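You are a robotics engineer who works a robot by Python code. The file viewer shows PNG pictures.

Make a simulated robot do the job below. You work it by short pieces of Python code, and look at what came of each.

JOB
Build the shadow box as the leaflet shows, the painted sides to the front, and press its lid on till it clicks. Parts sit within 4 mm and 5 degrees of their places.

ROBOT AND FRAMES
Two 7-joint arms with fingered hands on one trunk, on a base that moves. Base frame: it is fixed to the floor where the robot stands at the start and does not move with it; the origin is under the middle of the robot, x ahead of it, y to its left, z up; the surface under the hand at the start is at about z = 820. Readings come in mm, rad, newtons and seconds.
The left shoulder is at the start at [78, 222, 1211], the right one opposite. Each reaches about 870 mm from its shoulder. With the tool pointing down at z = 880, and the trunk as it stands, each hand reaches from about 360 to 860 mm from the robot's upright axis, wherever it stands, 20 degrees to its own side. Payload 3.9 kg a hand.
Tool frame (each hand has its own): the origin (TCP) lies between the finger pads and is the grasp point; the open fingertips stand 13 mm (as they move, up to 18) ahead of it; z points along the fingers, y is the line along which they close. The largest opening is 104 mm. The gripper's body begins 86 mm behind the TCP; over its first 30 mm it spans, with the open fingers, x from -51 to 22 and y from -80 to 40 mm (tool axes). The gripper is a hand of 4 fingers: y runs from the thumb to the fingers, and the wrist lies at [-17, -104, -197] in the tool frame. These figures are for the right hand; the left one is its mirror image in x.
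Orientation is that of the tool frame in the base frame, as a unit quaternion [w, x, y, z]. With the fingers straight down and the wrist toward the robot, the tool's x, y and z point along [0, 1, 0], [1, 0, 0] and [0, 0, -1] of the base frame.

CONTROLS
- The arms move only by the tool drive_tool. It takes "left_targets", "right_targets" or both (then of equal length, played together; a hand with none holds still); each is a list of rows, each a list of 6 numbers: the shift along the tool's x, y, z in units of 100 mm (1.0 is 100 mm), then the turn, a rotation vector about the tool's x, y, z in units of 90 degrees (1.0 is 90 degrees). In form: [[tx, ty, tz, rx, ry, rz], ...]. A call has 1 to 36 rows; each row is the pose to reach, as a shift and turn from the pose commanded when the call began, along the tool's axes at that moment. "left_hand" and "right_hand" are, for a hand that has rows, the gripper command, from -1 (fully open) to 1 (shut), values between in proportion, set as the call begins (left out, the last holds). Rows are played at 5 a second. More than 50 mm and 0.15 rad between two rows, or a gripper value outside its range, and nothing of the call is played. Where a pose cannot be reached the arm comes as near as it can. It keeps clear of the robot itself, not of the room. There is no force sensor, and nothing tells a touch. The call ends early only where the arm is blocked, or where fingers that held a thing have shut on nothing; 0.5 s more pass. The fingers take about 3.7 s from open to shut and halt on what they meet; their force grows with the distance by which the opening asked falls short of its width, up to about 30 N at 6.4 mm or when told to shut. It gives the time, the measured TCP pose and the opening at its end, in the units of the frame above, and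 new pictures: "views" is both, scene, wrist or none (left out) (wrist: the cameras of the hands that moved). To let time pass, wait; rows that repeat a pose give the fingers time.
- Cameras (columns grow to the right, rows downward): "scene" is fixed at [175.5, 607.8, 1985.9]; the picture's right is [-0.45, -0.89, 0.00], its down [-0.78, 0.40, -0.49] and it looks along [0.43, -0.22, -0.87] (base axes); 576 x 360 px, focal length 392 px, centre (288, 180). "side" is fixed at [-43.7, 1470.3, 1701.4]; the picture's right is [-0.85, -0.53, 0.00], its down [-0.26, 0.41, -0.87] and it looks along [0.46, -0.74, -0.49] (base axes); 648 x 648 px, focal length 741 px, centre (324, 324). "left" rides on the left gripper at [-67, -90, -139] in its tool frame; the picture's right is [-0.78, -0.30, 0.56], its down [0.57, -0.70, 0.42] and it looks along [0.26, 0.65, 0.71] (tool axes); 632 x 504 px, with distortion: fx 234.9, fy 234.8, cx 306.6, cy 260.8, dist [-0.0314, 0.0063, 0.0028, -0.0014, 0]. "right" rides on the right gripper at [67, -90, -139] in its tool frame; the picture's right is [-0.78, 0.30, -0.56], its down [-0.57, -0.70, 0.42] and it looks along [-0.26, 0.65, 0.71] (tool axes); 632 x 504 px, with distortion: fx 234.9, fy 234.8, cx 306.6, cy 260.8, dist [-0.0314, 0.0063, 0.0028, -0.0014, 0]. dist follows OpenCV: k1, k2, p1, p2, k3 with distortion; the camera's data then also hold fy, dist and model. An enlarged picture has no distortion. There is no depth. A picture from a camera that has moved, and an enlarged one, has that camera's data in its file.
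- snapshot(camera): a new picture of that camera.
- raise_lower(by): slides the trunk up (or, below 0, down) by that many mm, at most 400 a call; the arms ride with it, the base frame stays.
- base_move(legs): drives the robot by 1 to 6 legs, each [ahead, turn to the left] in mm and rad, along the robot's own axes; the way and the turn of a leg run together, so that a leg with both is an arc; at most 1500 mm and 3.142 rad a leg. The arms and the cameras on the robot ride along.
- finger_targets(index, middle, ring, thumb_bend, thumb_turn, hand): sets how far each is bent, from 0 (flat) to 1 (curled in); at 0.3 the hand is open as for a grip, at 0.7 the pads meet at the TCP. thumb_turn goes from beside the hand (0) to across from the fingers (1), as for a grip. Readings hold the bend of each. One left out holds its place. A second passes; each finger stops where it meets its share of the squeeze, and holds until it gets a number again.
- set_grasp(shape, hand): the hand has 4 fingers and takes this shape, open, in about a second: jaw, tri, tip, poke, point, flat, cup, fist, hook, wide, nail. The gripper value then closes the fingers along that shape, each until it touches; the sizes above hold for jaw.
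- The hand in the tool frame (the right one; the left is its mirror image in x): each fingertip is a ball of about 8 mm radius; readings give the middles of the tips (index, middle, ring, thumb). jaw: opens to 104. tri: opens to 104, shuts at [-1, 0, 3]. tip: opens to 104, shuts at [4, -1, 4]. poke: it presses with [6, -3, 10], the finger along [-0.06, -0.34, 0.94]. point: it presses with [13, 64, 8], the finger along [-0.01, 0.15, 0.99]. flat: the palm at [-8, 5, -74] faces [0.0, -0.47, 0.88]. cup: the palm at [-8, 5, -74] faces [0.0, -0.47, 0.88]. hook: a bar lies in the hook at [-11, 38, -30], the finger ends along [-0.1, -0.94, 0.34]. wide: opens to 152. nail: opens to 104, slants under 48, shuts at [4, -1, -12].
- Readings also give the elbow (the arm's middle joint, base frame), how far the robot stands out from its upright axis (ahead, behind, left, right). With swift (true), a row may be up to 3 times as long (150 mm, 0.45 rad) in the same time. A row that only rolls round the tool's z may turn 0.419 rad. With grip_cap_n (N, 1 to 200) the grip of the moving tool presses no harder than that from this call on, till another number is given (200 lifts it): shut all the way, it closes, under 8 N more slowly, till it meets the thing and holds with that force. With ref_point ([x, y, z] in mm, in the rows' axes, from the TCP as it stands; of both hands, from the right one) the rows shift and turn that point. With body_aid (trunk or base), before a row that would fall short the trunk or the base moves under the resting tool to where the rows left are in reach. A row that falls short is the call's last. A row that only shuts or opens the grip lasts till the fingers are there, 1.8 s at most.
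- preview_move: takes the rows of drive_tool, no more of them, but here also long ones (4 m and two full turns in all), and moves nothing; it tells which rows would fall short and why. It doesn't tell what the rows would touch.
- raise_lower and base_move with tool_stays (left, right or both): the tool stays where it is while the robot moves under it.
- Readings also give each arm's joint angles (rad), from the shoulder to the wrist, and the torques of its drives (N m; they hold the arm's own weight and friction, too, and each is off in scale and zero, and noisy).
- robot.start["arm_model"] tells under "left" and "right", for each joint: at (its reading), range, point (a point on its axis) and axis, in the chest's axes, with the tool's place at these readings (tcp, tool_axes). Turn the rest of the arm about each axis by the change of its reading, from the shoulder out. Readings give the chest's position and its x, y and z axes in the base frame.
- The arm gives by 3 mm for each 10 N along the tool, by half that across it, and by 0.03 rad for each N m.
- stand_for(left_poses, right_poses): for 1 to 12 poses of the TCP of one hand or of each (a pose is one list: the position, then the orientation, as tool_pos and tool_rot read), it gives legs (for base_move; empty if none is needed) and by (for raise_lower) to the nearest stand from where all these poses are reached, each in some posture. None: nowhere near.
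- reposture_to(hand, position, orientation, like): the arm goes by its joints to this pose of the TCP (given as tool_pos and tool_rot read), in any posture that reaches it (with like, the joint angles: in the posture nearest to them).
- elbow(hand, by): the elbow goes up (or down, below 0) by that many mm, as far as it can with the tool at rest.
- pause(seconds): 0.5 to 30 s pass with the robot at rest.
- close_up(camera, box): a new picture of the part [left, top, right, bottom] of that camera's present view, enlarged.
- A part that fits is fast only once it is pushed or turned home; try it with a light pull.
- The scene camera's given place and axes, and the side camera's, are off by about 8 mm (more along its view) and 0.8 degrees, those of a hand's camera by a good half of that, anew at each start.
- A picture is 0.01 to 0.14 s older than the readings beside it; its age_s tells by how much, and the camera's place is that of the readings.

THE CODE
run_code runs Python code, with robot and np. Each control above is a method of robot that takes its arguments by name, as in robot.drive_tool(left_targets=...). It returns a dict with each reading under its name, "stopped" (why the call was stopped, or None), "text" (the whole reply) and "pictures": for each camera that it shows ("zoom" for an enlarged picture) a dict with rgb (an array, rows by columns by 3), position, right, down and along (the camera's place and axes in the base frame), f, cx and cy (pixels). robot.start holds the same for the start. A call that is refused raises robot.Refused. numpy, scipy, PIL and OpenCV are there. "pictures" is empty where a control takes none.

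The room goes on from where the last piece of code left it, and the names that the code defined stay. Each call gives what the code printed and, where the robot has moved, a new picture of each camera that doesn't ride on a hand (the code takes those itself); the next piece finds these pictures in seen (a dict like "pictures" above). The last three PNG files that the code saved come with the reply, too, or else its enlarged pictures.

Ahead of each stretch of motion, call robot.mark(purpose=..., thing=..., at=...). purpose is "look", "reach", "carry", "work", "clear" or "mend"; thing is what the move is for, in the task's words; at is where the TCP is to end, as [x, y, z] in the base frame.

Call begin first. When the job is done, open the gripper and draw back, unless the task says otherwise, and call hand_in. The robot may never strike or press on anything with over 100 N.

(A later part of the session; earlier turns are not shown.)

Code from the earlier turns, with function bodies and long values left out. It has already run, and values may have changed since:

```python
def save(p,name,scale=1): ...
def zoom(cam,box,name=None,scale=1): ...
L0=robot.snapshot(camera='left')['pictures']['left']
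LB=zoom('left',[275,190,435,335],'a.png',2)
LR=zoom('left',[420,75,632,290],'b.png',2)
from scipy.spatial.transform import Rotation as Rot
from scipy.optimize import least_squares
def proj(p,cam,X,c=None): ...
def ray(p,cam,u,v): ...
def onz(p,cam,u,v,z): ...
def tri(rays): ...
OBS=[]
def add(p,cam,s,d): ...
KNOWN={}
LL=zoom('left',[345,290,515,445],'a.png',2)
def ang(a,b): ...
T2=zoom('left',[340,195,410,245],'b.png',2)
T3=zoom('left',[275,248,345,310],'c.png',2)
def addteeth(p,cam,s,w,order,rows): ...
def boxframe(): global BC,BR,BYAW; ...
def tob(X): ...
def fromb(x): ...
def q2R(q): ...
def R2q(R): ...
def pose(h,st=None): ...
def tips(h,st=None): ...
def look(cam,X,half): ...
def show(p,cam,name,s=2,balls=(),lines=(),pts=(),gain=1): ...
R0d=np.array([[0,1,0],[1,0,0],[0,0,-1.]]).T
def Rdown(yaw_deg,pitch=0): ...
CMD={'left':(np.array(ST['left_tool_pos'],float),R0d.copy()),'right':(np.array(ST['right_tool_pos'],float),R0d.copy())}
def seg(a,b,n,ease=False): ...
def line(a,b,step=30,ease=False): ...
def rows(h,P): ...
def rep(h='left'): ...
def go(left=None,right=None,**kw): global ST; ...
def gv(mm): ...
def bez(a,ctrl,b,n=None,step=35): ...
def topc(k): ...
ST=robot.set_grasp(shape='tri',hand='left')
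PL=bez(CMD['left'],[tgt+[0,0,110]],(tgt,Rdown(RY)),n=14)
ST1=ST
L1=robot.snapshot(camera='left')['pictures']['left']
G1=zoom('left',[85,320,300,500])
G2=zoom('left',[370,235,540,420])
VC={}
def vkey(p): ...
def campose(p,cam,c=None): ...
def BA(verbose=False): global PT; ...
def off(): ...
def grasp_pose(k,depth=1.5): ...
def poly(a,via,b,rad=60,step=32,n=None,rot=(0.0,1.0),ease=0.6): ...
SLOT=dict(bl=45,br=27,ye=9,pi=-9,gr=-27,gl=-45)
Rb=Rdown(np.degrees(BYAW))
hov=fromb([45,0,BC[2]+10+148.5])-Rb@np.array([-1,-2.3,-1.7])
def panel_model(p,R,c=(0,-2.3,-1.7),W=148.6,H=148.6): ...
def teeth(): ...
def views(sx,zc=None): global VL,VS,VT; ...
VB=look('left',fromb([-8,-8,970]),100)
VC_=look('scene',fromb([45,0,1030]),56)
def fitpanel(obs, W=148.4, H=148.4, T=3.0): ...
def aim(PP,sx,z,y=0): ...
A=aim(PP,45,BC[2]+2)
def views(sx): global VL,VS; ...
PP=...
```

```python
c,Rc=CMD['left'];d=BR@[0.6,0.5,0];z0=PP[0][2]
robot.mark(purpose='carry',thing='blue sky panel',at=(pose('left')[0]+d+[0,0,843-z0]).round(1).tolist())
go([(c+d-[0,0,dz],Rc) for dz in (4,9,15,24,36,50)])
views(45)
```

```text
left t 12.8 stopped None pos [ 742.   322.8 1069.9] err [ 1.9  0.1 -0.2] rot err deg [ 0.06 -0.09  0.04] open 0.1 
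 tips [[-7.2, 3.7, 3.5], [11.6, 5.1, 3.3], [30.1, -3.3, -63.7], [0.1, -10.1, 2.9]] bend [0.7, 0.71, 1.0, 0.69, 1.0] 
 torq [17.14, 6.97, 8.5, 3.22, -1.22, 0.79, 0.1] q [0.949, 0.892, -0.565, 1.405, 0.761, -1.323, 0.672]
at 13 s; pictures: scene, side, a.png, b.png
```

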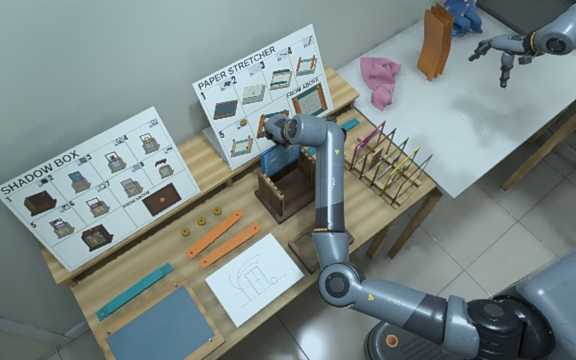

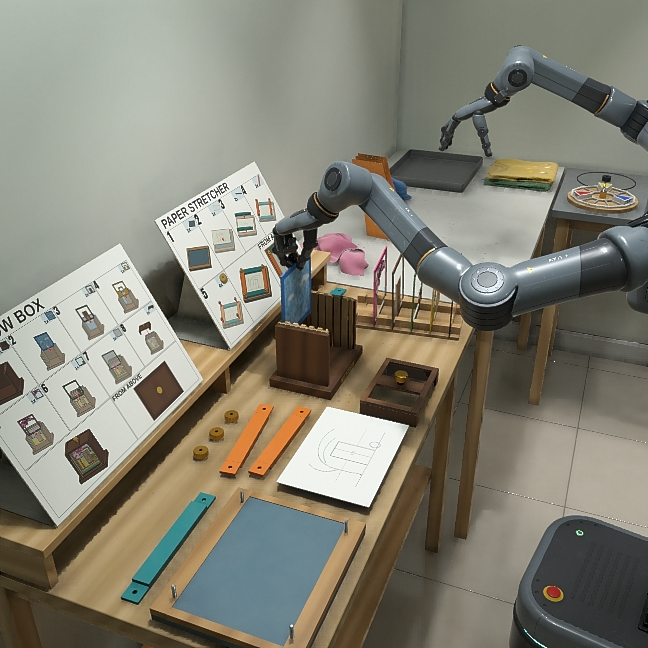

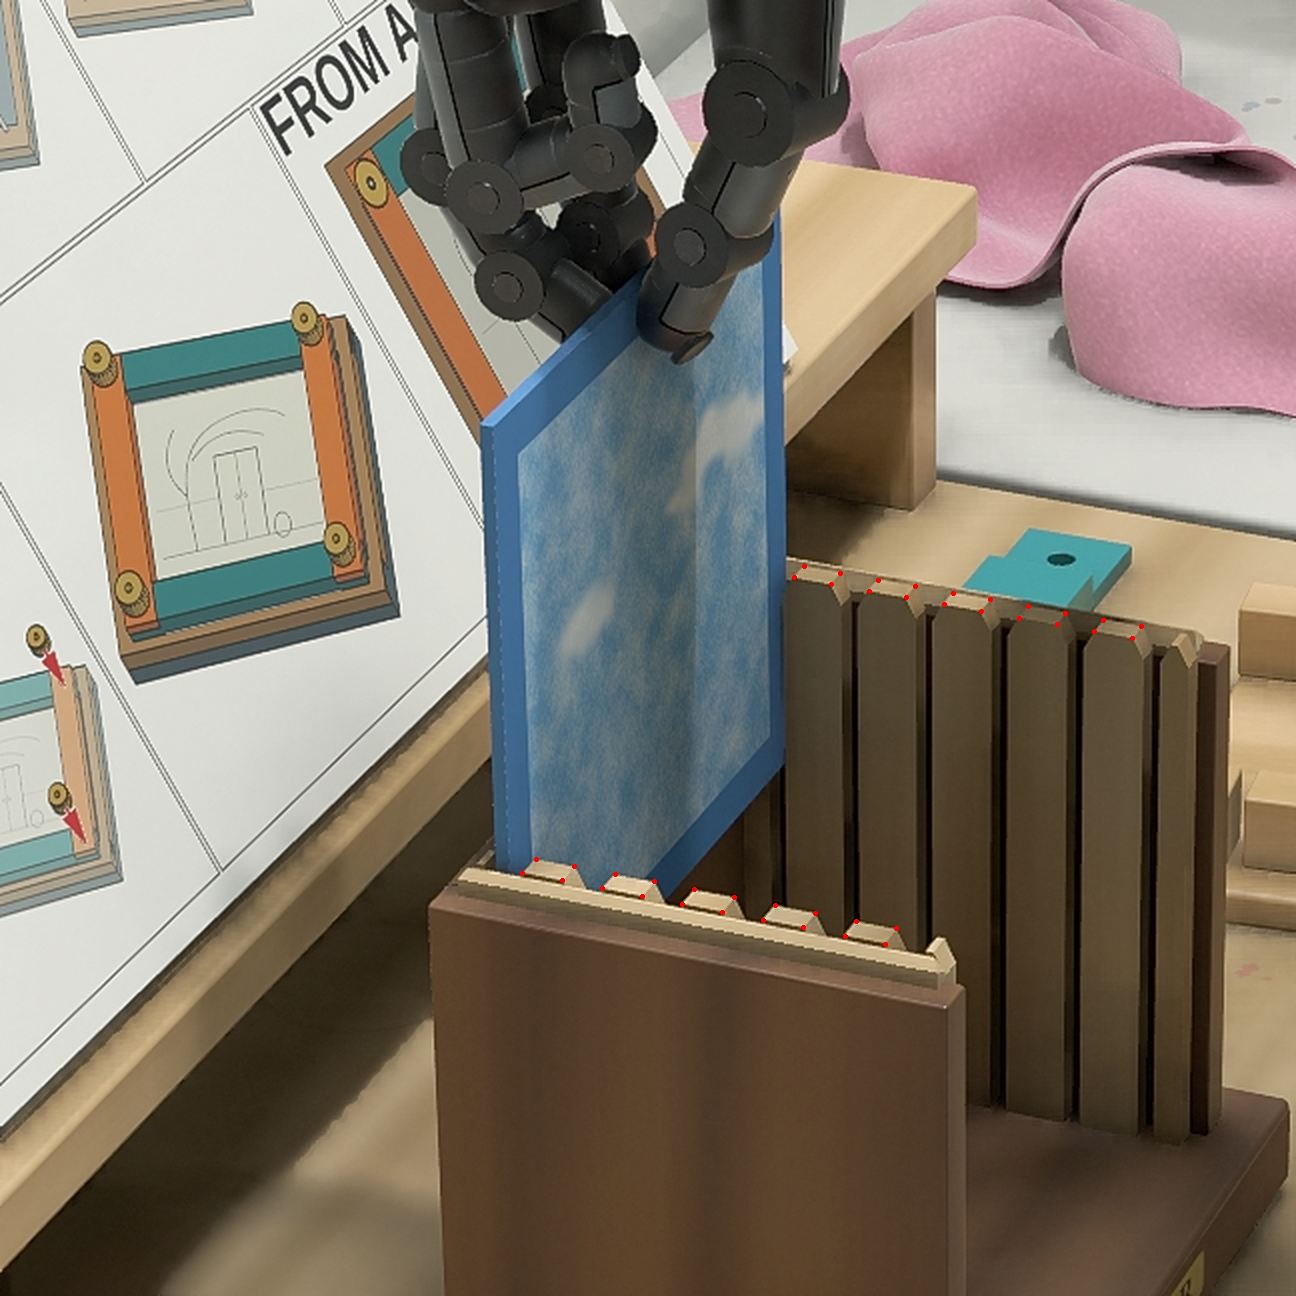

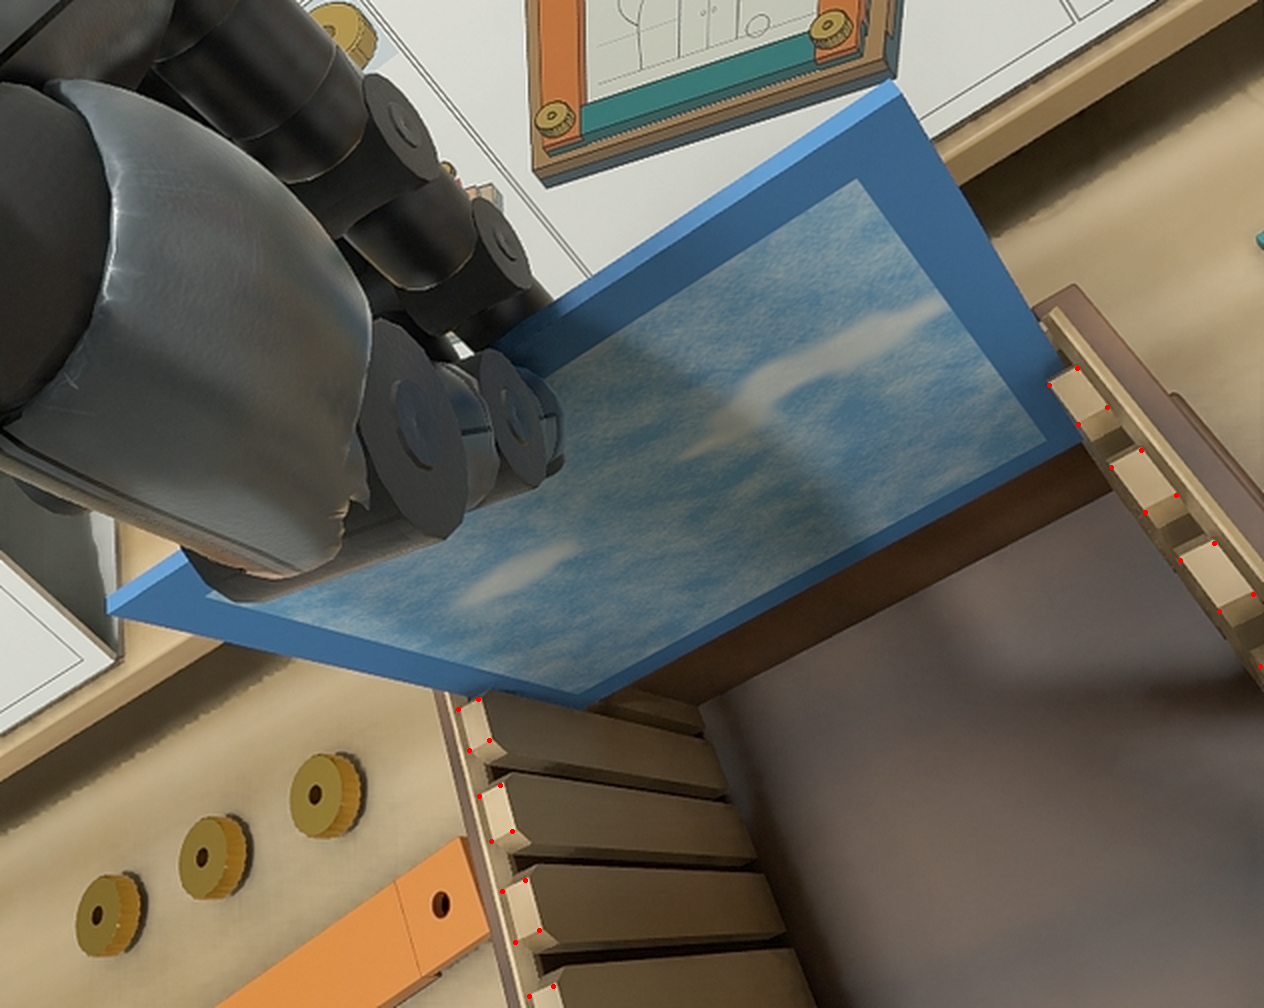

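```python
c,Rc=CMD['left'];d=BR@[-0.7,0,0]
go([(c+d-[0,0,dz],Rc) for dz in (12,30,48,63,73,78,80)])
views(45)
robot.mark(purpose='clear',thing='blue sky panel',at=pose('left')[0].round(1).tolist())
go([CMD['left']],left_hand=gv(22))
def seat(sx): return [fromb([sx-1.5,y,842.7+149.4]) for y in (74.5,-74.5)]
F=look('side',fromb([0,0,940]),60);show(F,'side','c.png',2,pts=seat(45)+teeth(),gain=1.3)
```

```text
left t 14.5 stopped None pos [739.2 322.4 990. ] err [-0.3 -0.1 -0.1] rot err deg [ 0.06 -0.09  0.04] open 0.1 
 tips [[-6.8, 4.7, 5.5], [11.6, 5.1, 3.3], [30.1, -3.3, -63.7], [-0.7, -9.7, 2.4]] bend [0.69, 0.71, 1.0, 0.69, 1.0] 
 torq [15.8, 7.0, 8.12, 3.92, -0.98, 0.35, 0.04] q [0.822, 0.853, -0.597, 1.396, 0.677, -1.192, 0.709]
left t 15.8 stopped None pos [739.8 323.2 988.8] err [ 0.3  0.7 -1.3] rot err deg [ 0.05  0.07 -0.12] open 21.8 
 tips [[-8.8, 19.0, 3.7], [11.0, 18.9, 4.0], [29.7, -7.3, -56.6], [-0.1, -19.9, 3.0]] bend [0.61, 0.62, 0.96, 0.62, 1.0] 
 torq [16.9, 7.63, 8.51, 3.66, -1.15, 0.65, 0.06] q [0.822, 0.853, -0.597, 1.398, 0.677, -1.194, 0.71]
at 16 s; pictures: scene, side, a.png, b.png, c.png
```

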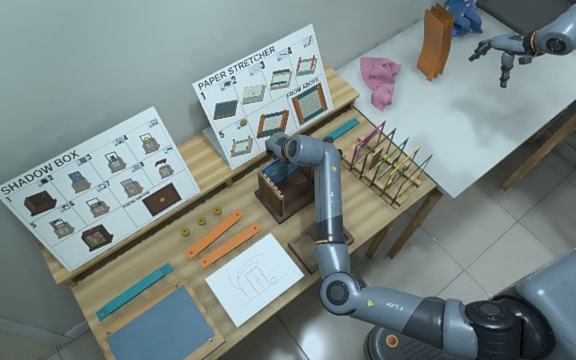

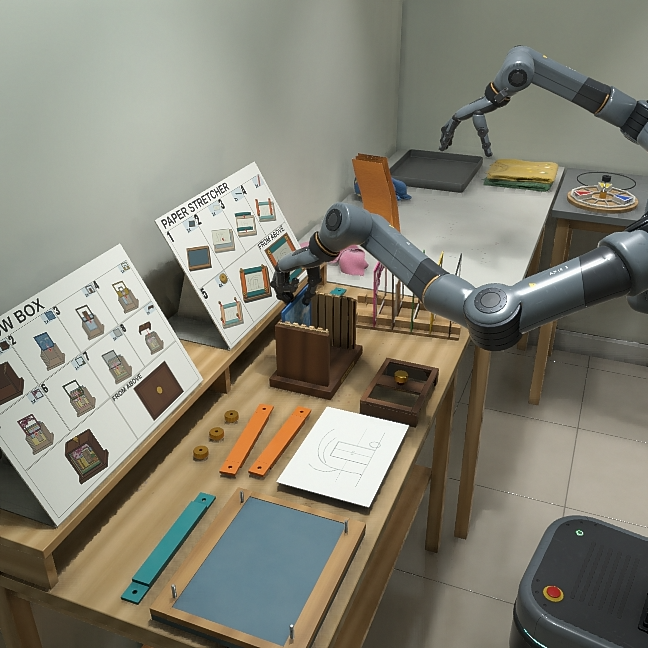

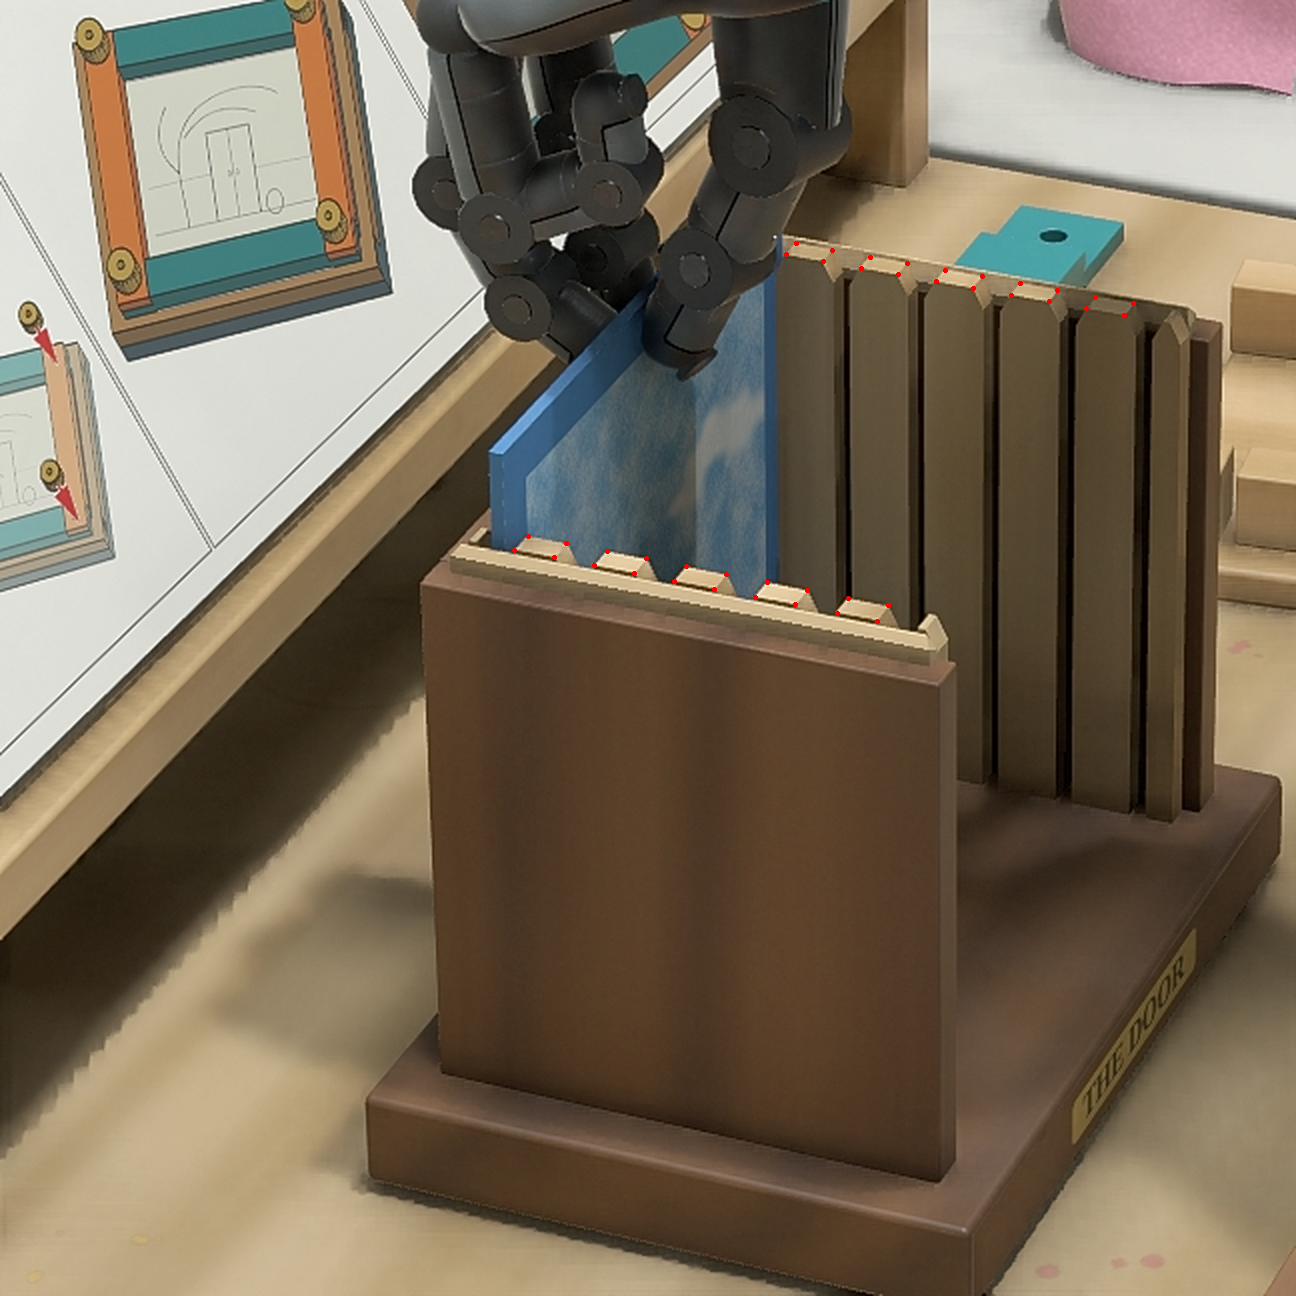

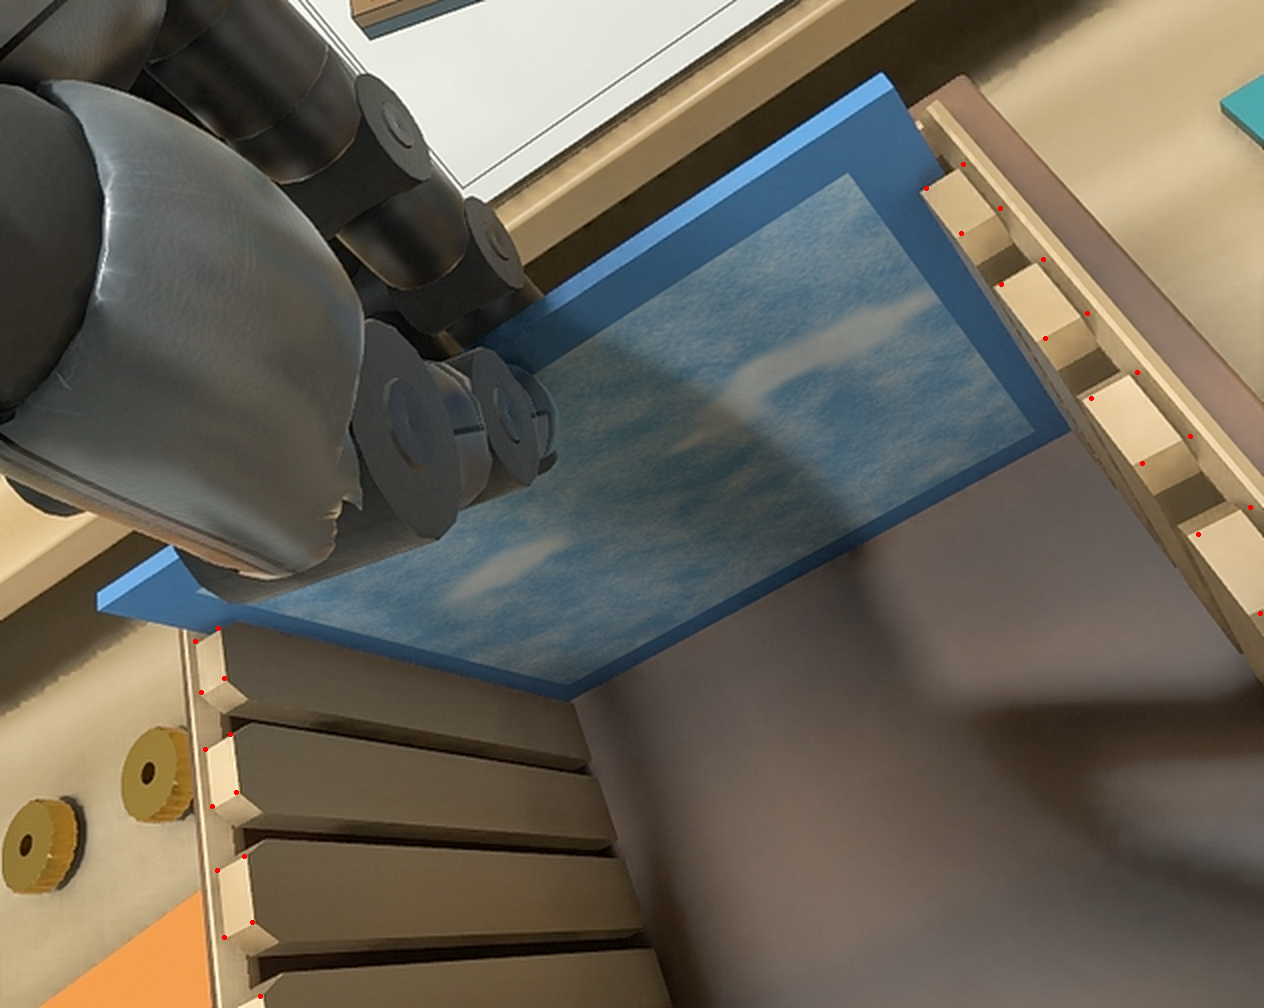

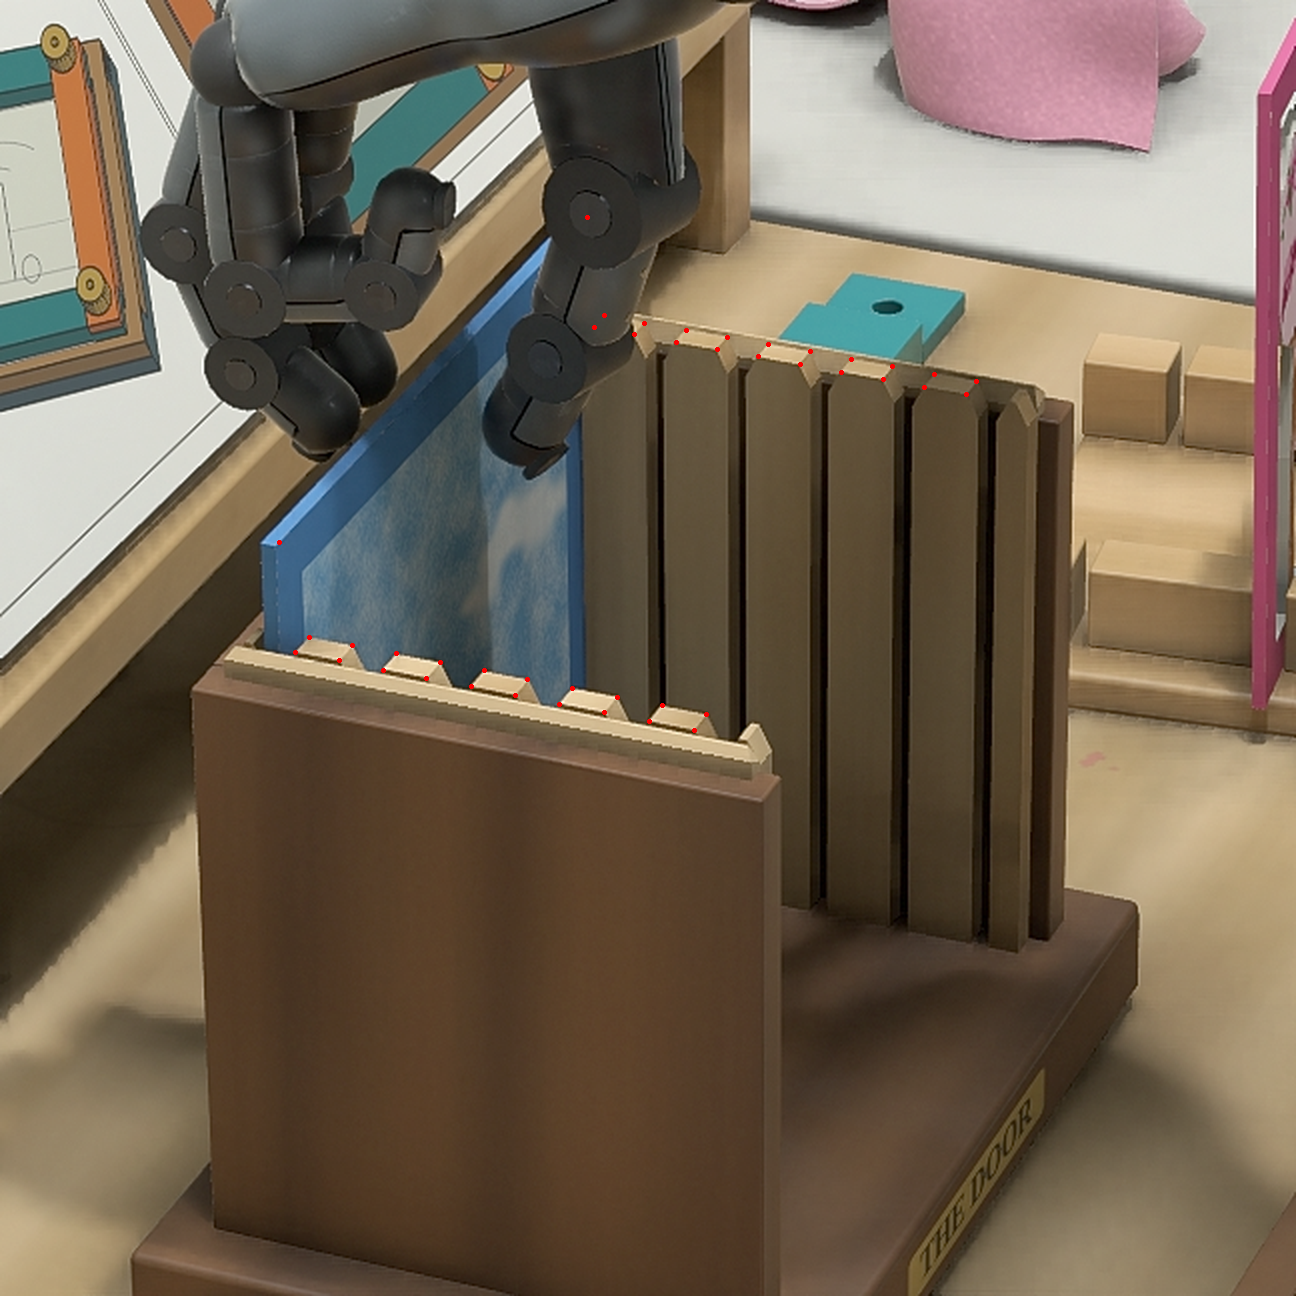

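```python
BLUE_END=CMD['left']
def intool(p,st):
    t,R=pose('left',st);C=np.array([p['right'],p['down'],p['along']]).T
    return R.T@(p['position']-t),R.T@C
pn=robot.snapshot(camera='left')['pictures']['left']
it=[intool(L0,robot.start),intool(L1,ST1),intool(pn,ST)]
CT=np.mean([a for a,_ in it],0);CR=Rot.from_matrix([b for _,b in it]).mean().as_matrix();print([a.round(1) for a,_ in it])
def repose(p,P):
    p['position']=P[0]+P[1]@CT;C=P[1]@CR;p['right'],p['down'],p['along']=C.T;return p
P0=(np.array(robot.start['left_tool_pos'],float),R0d);P1=PL[-1];P2=(hov,Rb)
for p in (LB,LR,LL,T2,T3): repose(p,P0)
for p in (G1,G2): repose(p,P1)
for p in {id(o[1]):o[1] for o in OBS if o[2]=='left' and not any(o[1] is q for q in (LB,LR,LL,T2,T3,G1,G2))}.values(): repose(p,P2)
for i in range(4): KNOWN[f'ka{i}']=(P1[0]+P1[1]@np.array(ST1['left_fingertips'][i]),1.2)
VC.clear();BA();boxframe()
for k in ('bl','pi','br','gr','ye','gl'): print(k,topc(k).round(1),ang(k+'TR',k+'TL'),PT[k+'BL'].round(1))
print(PT['sp1'],PT['knob'],PT['wLFb'],np.linalg.norm(PT['hTL']-PT['hBL']),np.linalg.norm(PT['hBR']-PT['hBL']))
def zoom(cam,box,name=None,scale=1):
    p=robot.close_up(camera=cam,box=box)['pictures']['zoom']
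    if cam=='left': repose(p,CMD['left'])
    if name: save(p,name,scale)
    return p
p,R=BLUE_END;print('seated top in tool',R.T@(fromb([45,0,BC[2]+22.1])-p),'rel rot',np.degrees(Rot.from_matrix(BR.T@R@R0d.T).as_rotvec()))
```

```text
[array([ -67.8,  -87.9, -139.8]), array([ -65.7,  -90.8, -139.6]), array([ -68.2,  -90.7, -140.7])]
scene [ 3.5  0.9 -9.5] [-0.17  0.57  0.03]
side [ 5.  -0.6 -3.2] [0.02 0.01 0.26]
left [0.3 2.  8.4] [-0.11  0.11 -0.04]
right [-1.4 -3.4 -7.2] [ 0.21 -0.13 -0.2 ]
0 [-0.   0.   0.1] [-0.04  0.03  0.  ]
1 [-0.1 -0.2 -0. ] [-0.1  -0.02 -0.07]
2 [ 0.1  0.2 -0.1] [ 0.21 -0.    0.07]
0.35121107266435986 [(2.2, 'wRF', 'left'), (1.7, 'piBL', 'left'), (1.4, 'lidFL', 'scene'), (1.3, 'blTR', 'right'), (1.2, 'tL1ob', 'left'), (1.1, 'tL1ib', 'left'), (1.0, 'yeTL', 'scene'), (1.0, 'wRF', 'left')]
box [694.19 314.85 970.5 ] 10.19 [-25.8 143.2  -0.1]
bl [737.1  39.5 978.5] (149.0, 107.15) [712.8 112.3 834.3]
pi [697.3  27.6 978.6] (149.3, 106.97) [673.6  96.2 827.8]
br [656.8  15.3 978.5] (149.2, 106.91) [629.6  84.9 829. ]
gr [608.2   0.6 978.4] (149.0, 106.94) [586.   72.6 829.7]
ye [565.1 -12.3 978.8] (149.2, 106.8) [543.2  59.6 829.2]
gl [522.2 -25.4 978.4] (149.8, 106.9) [499.8  47.3 830. ]
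[603.74561795 374.85006476 818.84119464] [492.41224072 314.05065413 878.20204342] [622.46475492 388.17104681 842.88341335] 149.68866021595863 149.55903437992023
seated top in tool [ 0.4479114  -0.77298428 -2.56704434] rel rot [-0.24542937 -3.05310954  0.47929129]
at 16 s; pictures: none, as the robot has not moved
```

```python
RY=16.95
REL=Rot.from_rotvec(np.radians([0,-3.05,0.6])).as_matrix()
def Rpan(yaw): return Rot.from_euler('z',yaw,degrees=True).as_matrix()@REL@R0d
TOP=np.array([0.5,-1.0,-1.8])
def reach(k,thing,dx=0,up=55):
    R=Rpan(RY);g=topc(k)-R@TOP+dx*np.array([np.cos(np.radians(RY)),np.sin(np.radians(RY)),0])
    robot.mark(purpose='reach',thing=thing,at=g.round(1).tolist())
    c=CMD['left'][0];zt=1050
    P=poly(CMD['left'],[[c[0],c[1],zt],[g[0],g[1],zt-5]],(g,R),rad=[35,45],step=27,rot=(0.15,0.8),ease=0.9)
    print(np.array([p for p,_ in P]).round().tolist())
    if go(P,left_hand=gv(22)): return
    F=look('left',g+[0,-20,-20],110);show(F,'left','b.png',1.5,pts=[PT[k+'TL'],PT[k+'TR']],gain=1.6)
    F=look('side',g+[0,0,-30],54);show(F,'side','a.png',1.5,pts=[PT[k+'TL'],PT[k+'TR']],gain=1.6)
reach('br','brown door panel',dx=-1)
```

```text
[[739.0, 323.0, 997.0], [739.0, 323.0, 1011.0], [739.0, 320.0, 1032.0], [734.0, 301.0, 1048.0], [726.0, 271.0, 1049.0], [717.0, 238.0, 1049.0], [707.0, 203.0, 1048.0], [698.0, 166.0, 1047.0], [688.0, 130.0, 1047.0], [678.0, 95.0, 1046.0], [670.0, 62.0, 1046.0], [662.0, 33.0, 1039.0], [658.0, 17.0, 1019.0], [657.0, 15.0, 998.0], [657.0, 15.0, 984.0], [657.0, 15.0, 977.0]]
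left t 19.5 stopped None pos [656.9  14.8 976.3] err [-0.1 -0.1 -0.5] rot err deg [0.11 0.04 0.11] open 22.3 
 tips [[-8.8, 19.0, 3.7], [11.0, 18.9, 4.0], [30.4, -6.7, -53.6], [-0.1, -19.9, 3.0]] bend [0.61, 0.62, 0.95, 0.61, 1.0] 
 torq [16.49, 1.95, 8.27, 4.19, -1.28, 0.2, 0.06] q [0.995, 0.407, -0.946, 1.555, 0.356, -1.635, 1.368]
at 19 s; pictures: scene, side, b.png, a.png
```

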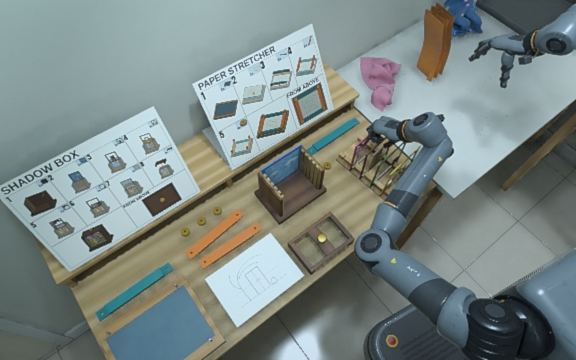

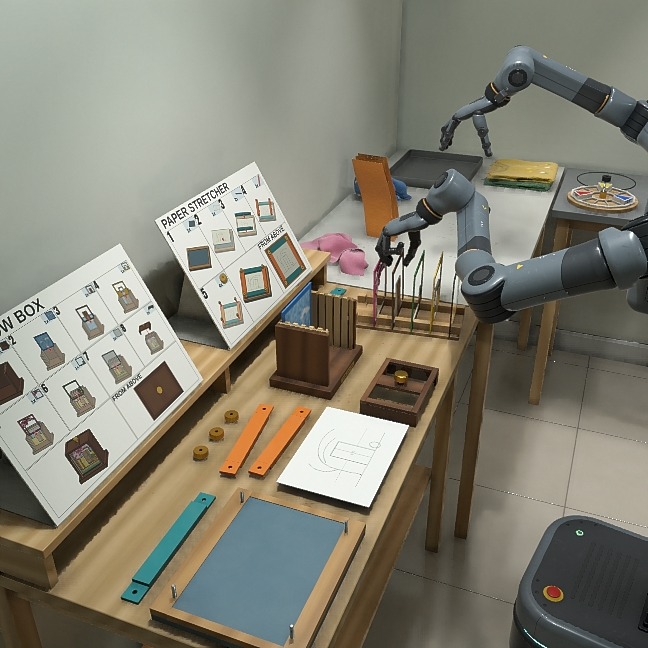

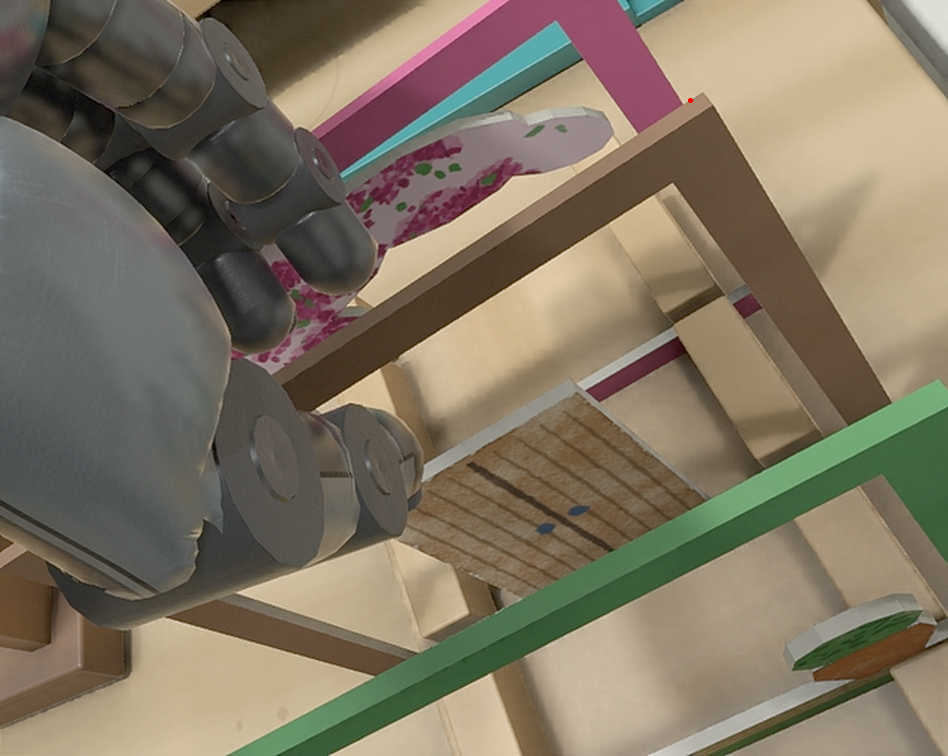

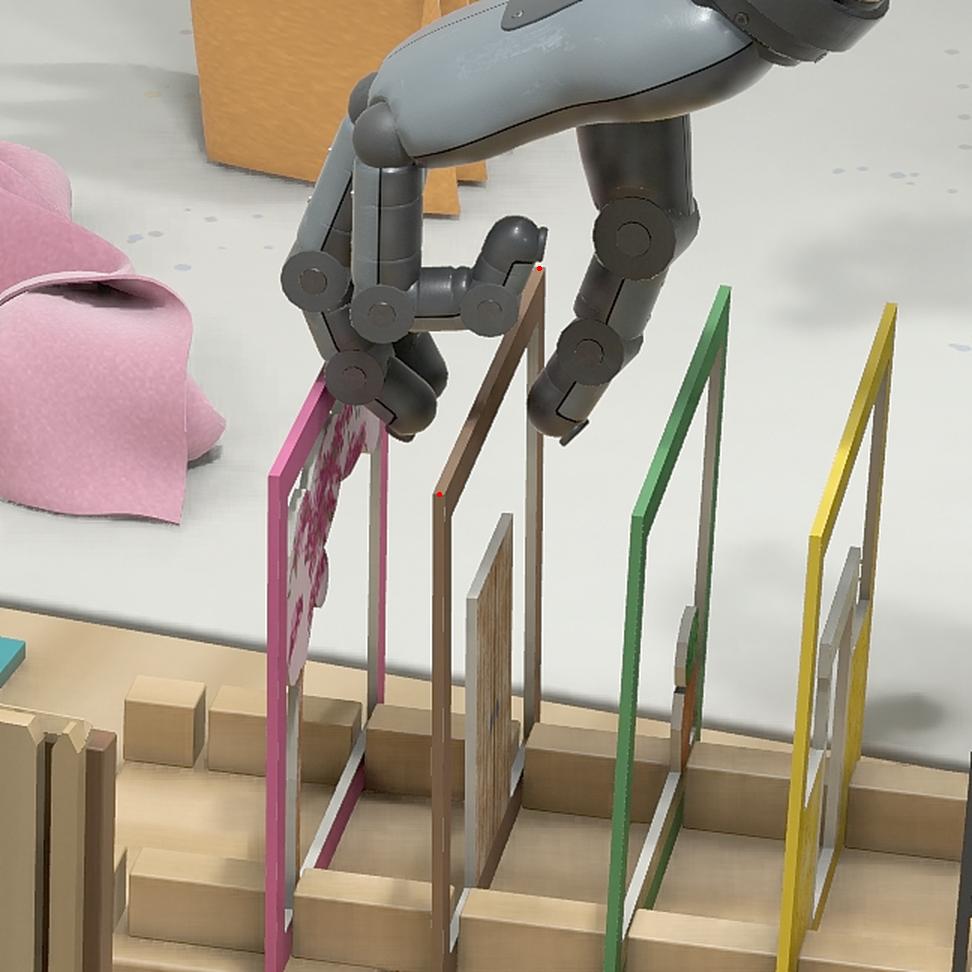

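```python
def carry(k,thing,dy=0,dx=0,gap=6):
    if go([CMD['left']],left_hand=1,grip_cap_n=12): return
    R=Rpan(np.degrees(BYAW));h=fromb([SLOT[k]+dx,dy,BC[2]+gap+149.6])-R@TOP
    robot.mark(purpose='carry',thing=thing,at=h.round(1).tolist())
    c=CMD['left'][0]
    P=poly(CMD['left'],[[c[0],c[1],1156],[h[0],h[1],1156]],(h,R),rad=[32,40],step=28,rot=(0.33,0.85),ease=0.85)
    print(np.array([p for p,_ in P]).round().tolist())
    go(P);views(SLOT[k])
carry('br','brown door panel',dy=1)
```

```text
left t 21.2 stopped None pos [656.9  14.5 976.2] err [-0.1 -0.4 -0.6] rot err deg [0.11 0.04 0.11] open 0.0 
 tips [[-6.8, 5.0, 3.8], [11.3, 4.5, 4.4], [29.6, -7.0, -59.3], [0.1, -9.3, 1.8]] bend [0.7, 0.71, 0.98, 0.69, 1.0] 
 torq [16.11, 1.81, 8.19, 3.97, -1.37, 0.19, 0.07] q [0.995, 0.407, -0.948, 1.555, 0.356, -1.634, 1.368]
[[657.0, 15.0, 985.0], [657.0, 15.0, 1000.0], [657.0, 15.0, 1021.0], [657.0, 15.0, 1047.0], [657.0, 15.0, 1077.0], [657.0, 15.0, 1111.0], [658.0, 21.0, 1147.0], [666.0, 56.0, 1156.0], [674.0, 95.0, 1156.0], [682.0, 133.0, 1156.0], [690.0, 171.0, 1156.0], [698.0, 207.0, 1156.0], [705.0, 240.0, 1156.0], [711.0, 270.0, 1156.0], [716.0, 295.0, 1155.0], [720.0, 313.0, 1145.0], [722.0, 320.0, 1132.0], [722.0, 320.0, 1124.0]]
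left t 25.3 stopped None pos [ 723.3  321.  1124.4] err [1.5 0.7 0. ] rot err deg [ 0.21 -0.02  0.33] open 0.0 
 tips [[-6.8, 5.0, 3.8], [11.3, 4.5, 4.4], [30.3, -4.5, -64.4], [-0.9, -9.0, 1.9]] bend [0.7, 0.71, 1.0, 0.68, 1.0] 
 torq [17.49, 6.74, 7.85, 3.2, -1.14, 0.77, 0.03] q [0.974, 0.881, -0.452, 1.473, 0.742, -1.484, 0.644]
at 25 s; pictures: scene, side, a.png, b.png
```

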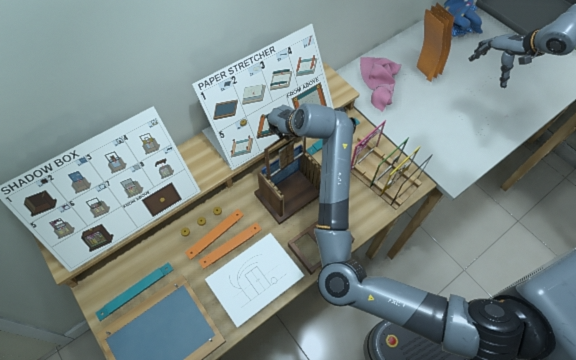

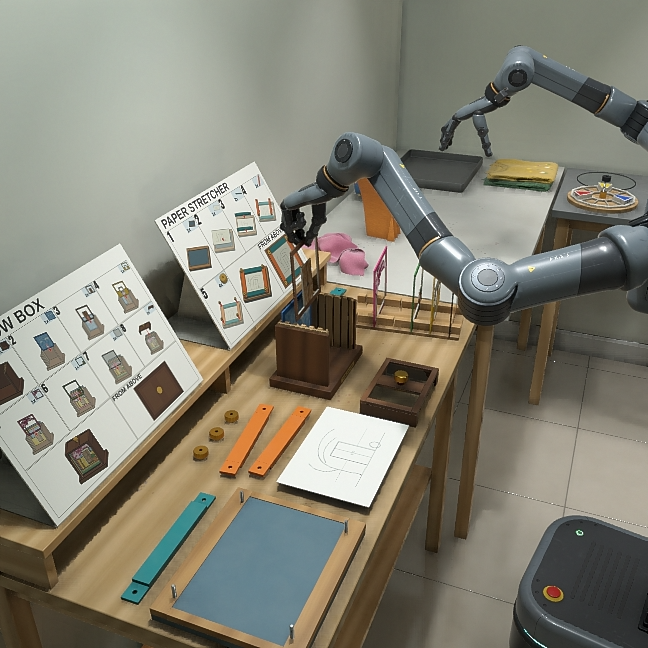

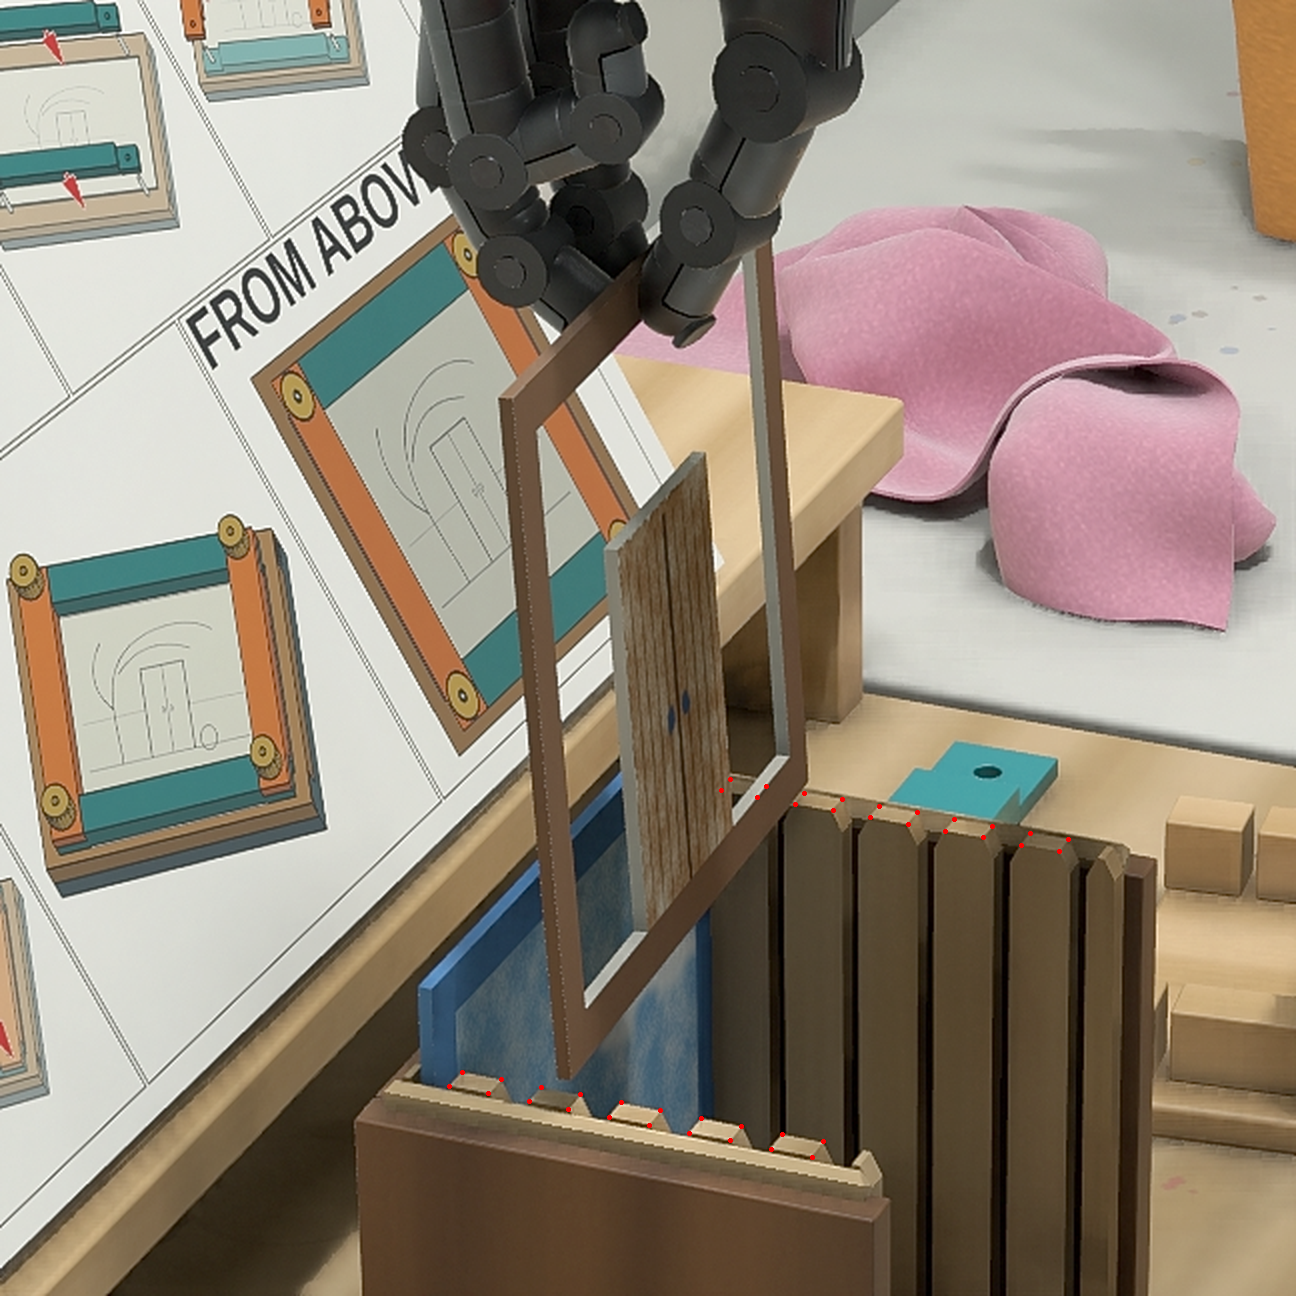

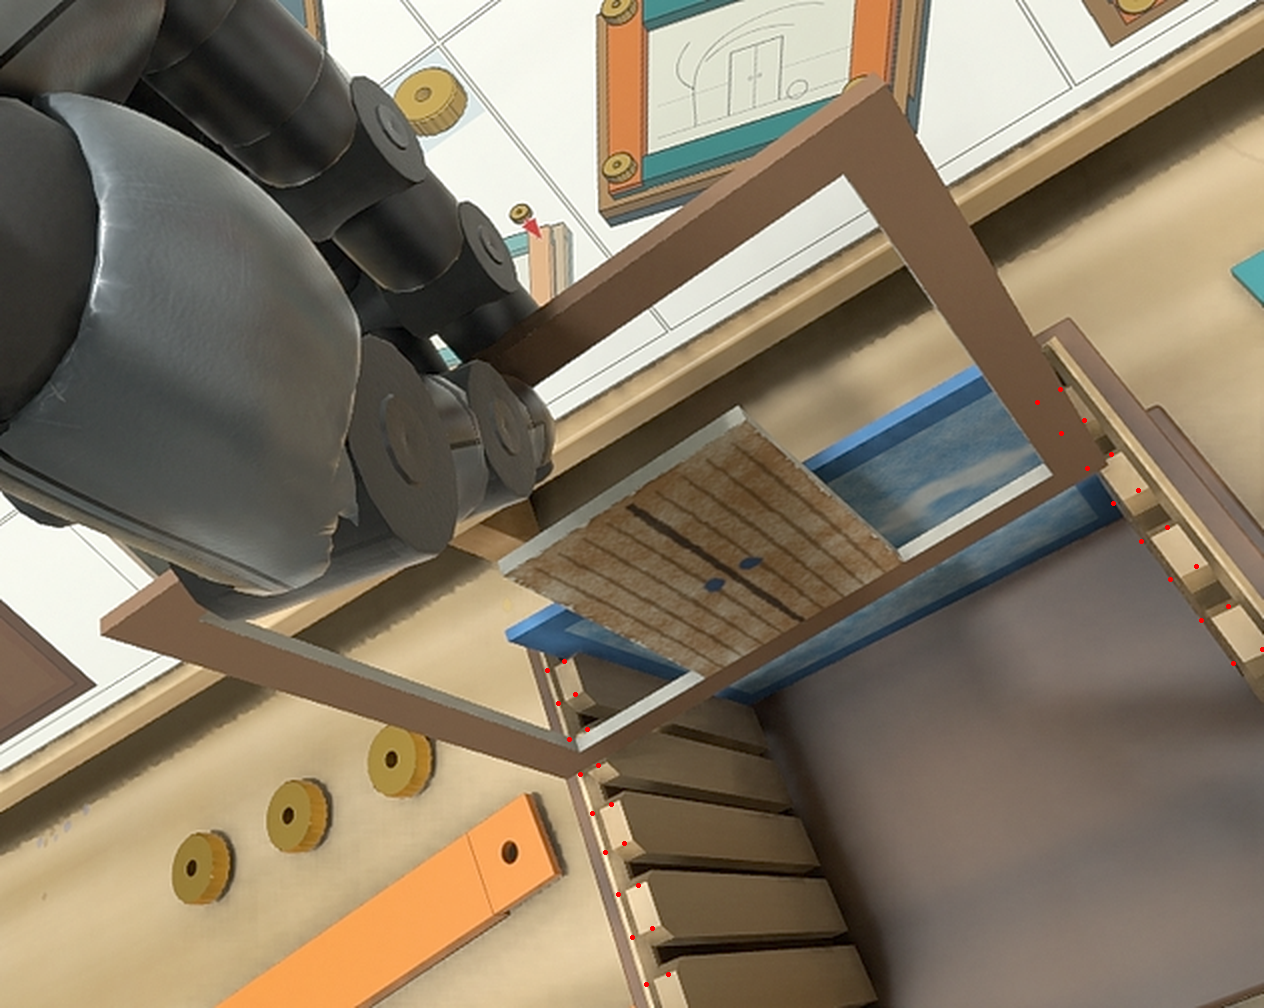

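```python
fitpanel.__defaults__=(149.5,149.6,3.0)
PP=fitpanel([(VS,'side',2,dict(TL=(511,401),BL=(570,1080),BR=(808,780))),(VL,'left',2,dict(TL=(101,635),TR=(885,87),BR=(1108,465),BL=(569,779)))])
def aim(PP,sx,z,y=0):
    o,R=PP;p,Rt=CMD['left'];dR=BR@R.T
    return (fromb([sx,y,z])+dR@(p-o),dR@Rt)
print(aim(PP,27,BC[2]+2)[0]-CMD['left'][0])
```

```text
foot (box frame) [ 17.75   1.47 976.38] rot deg [0.81 3.67 2.73] res [ 1.3  0.4  0.6 -0.1  1.9  0.2  0.9 -0.6 -0.8 -0.  -1.2 -0.3 -1.2 -1.1]
top in tool [-1.3 -2.3 -1.4] foot in tool [  0.3 -20.  147.2]
[-0.30635354  0.31298806 -3.51991376]
at 25 s; pictures: none, as the robot has not moved
```

```python
def level(k,thing,gap=2):
    A=aim(PP,SLOT[k],BC[2]+gap)
    robot.mark(purpose='carry',thing=thing,at=A[0].round(1).tolist())
    go(seg(CMD['left'],A,2));views(SLOT[k])
level('br','brown door panel')
```

```text
left t 26.2 stopped None pos [ 722.1  319.5 1122. ] err [ 0.6 -1.1  1.2] rot err deg [-0.01 -0.04 -0.12] open 0.0 
 tips [[-6.8, 5.0, 3.8], [11.3, 4.5, 4.4], [30.3, -4.5, -64.4], [-0.9, -9.0, 1.9]] bend [0.7, 0.71, 1.0, 0.68, 1.0] 
 torq [16.55, 7.28, 8.56, 3.62, -1.12, 0.65, 0.11] q [0.902, 0.904, -0.414, 1.541, 0.738, -1.405, 0.62]
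at 26 s; pictures: scene, side, a.png, b.png
```

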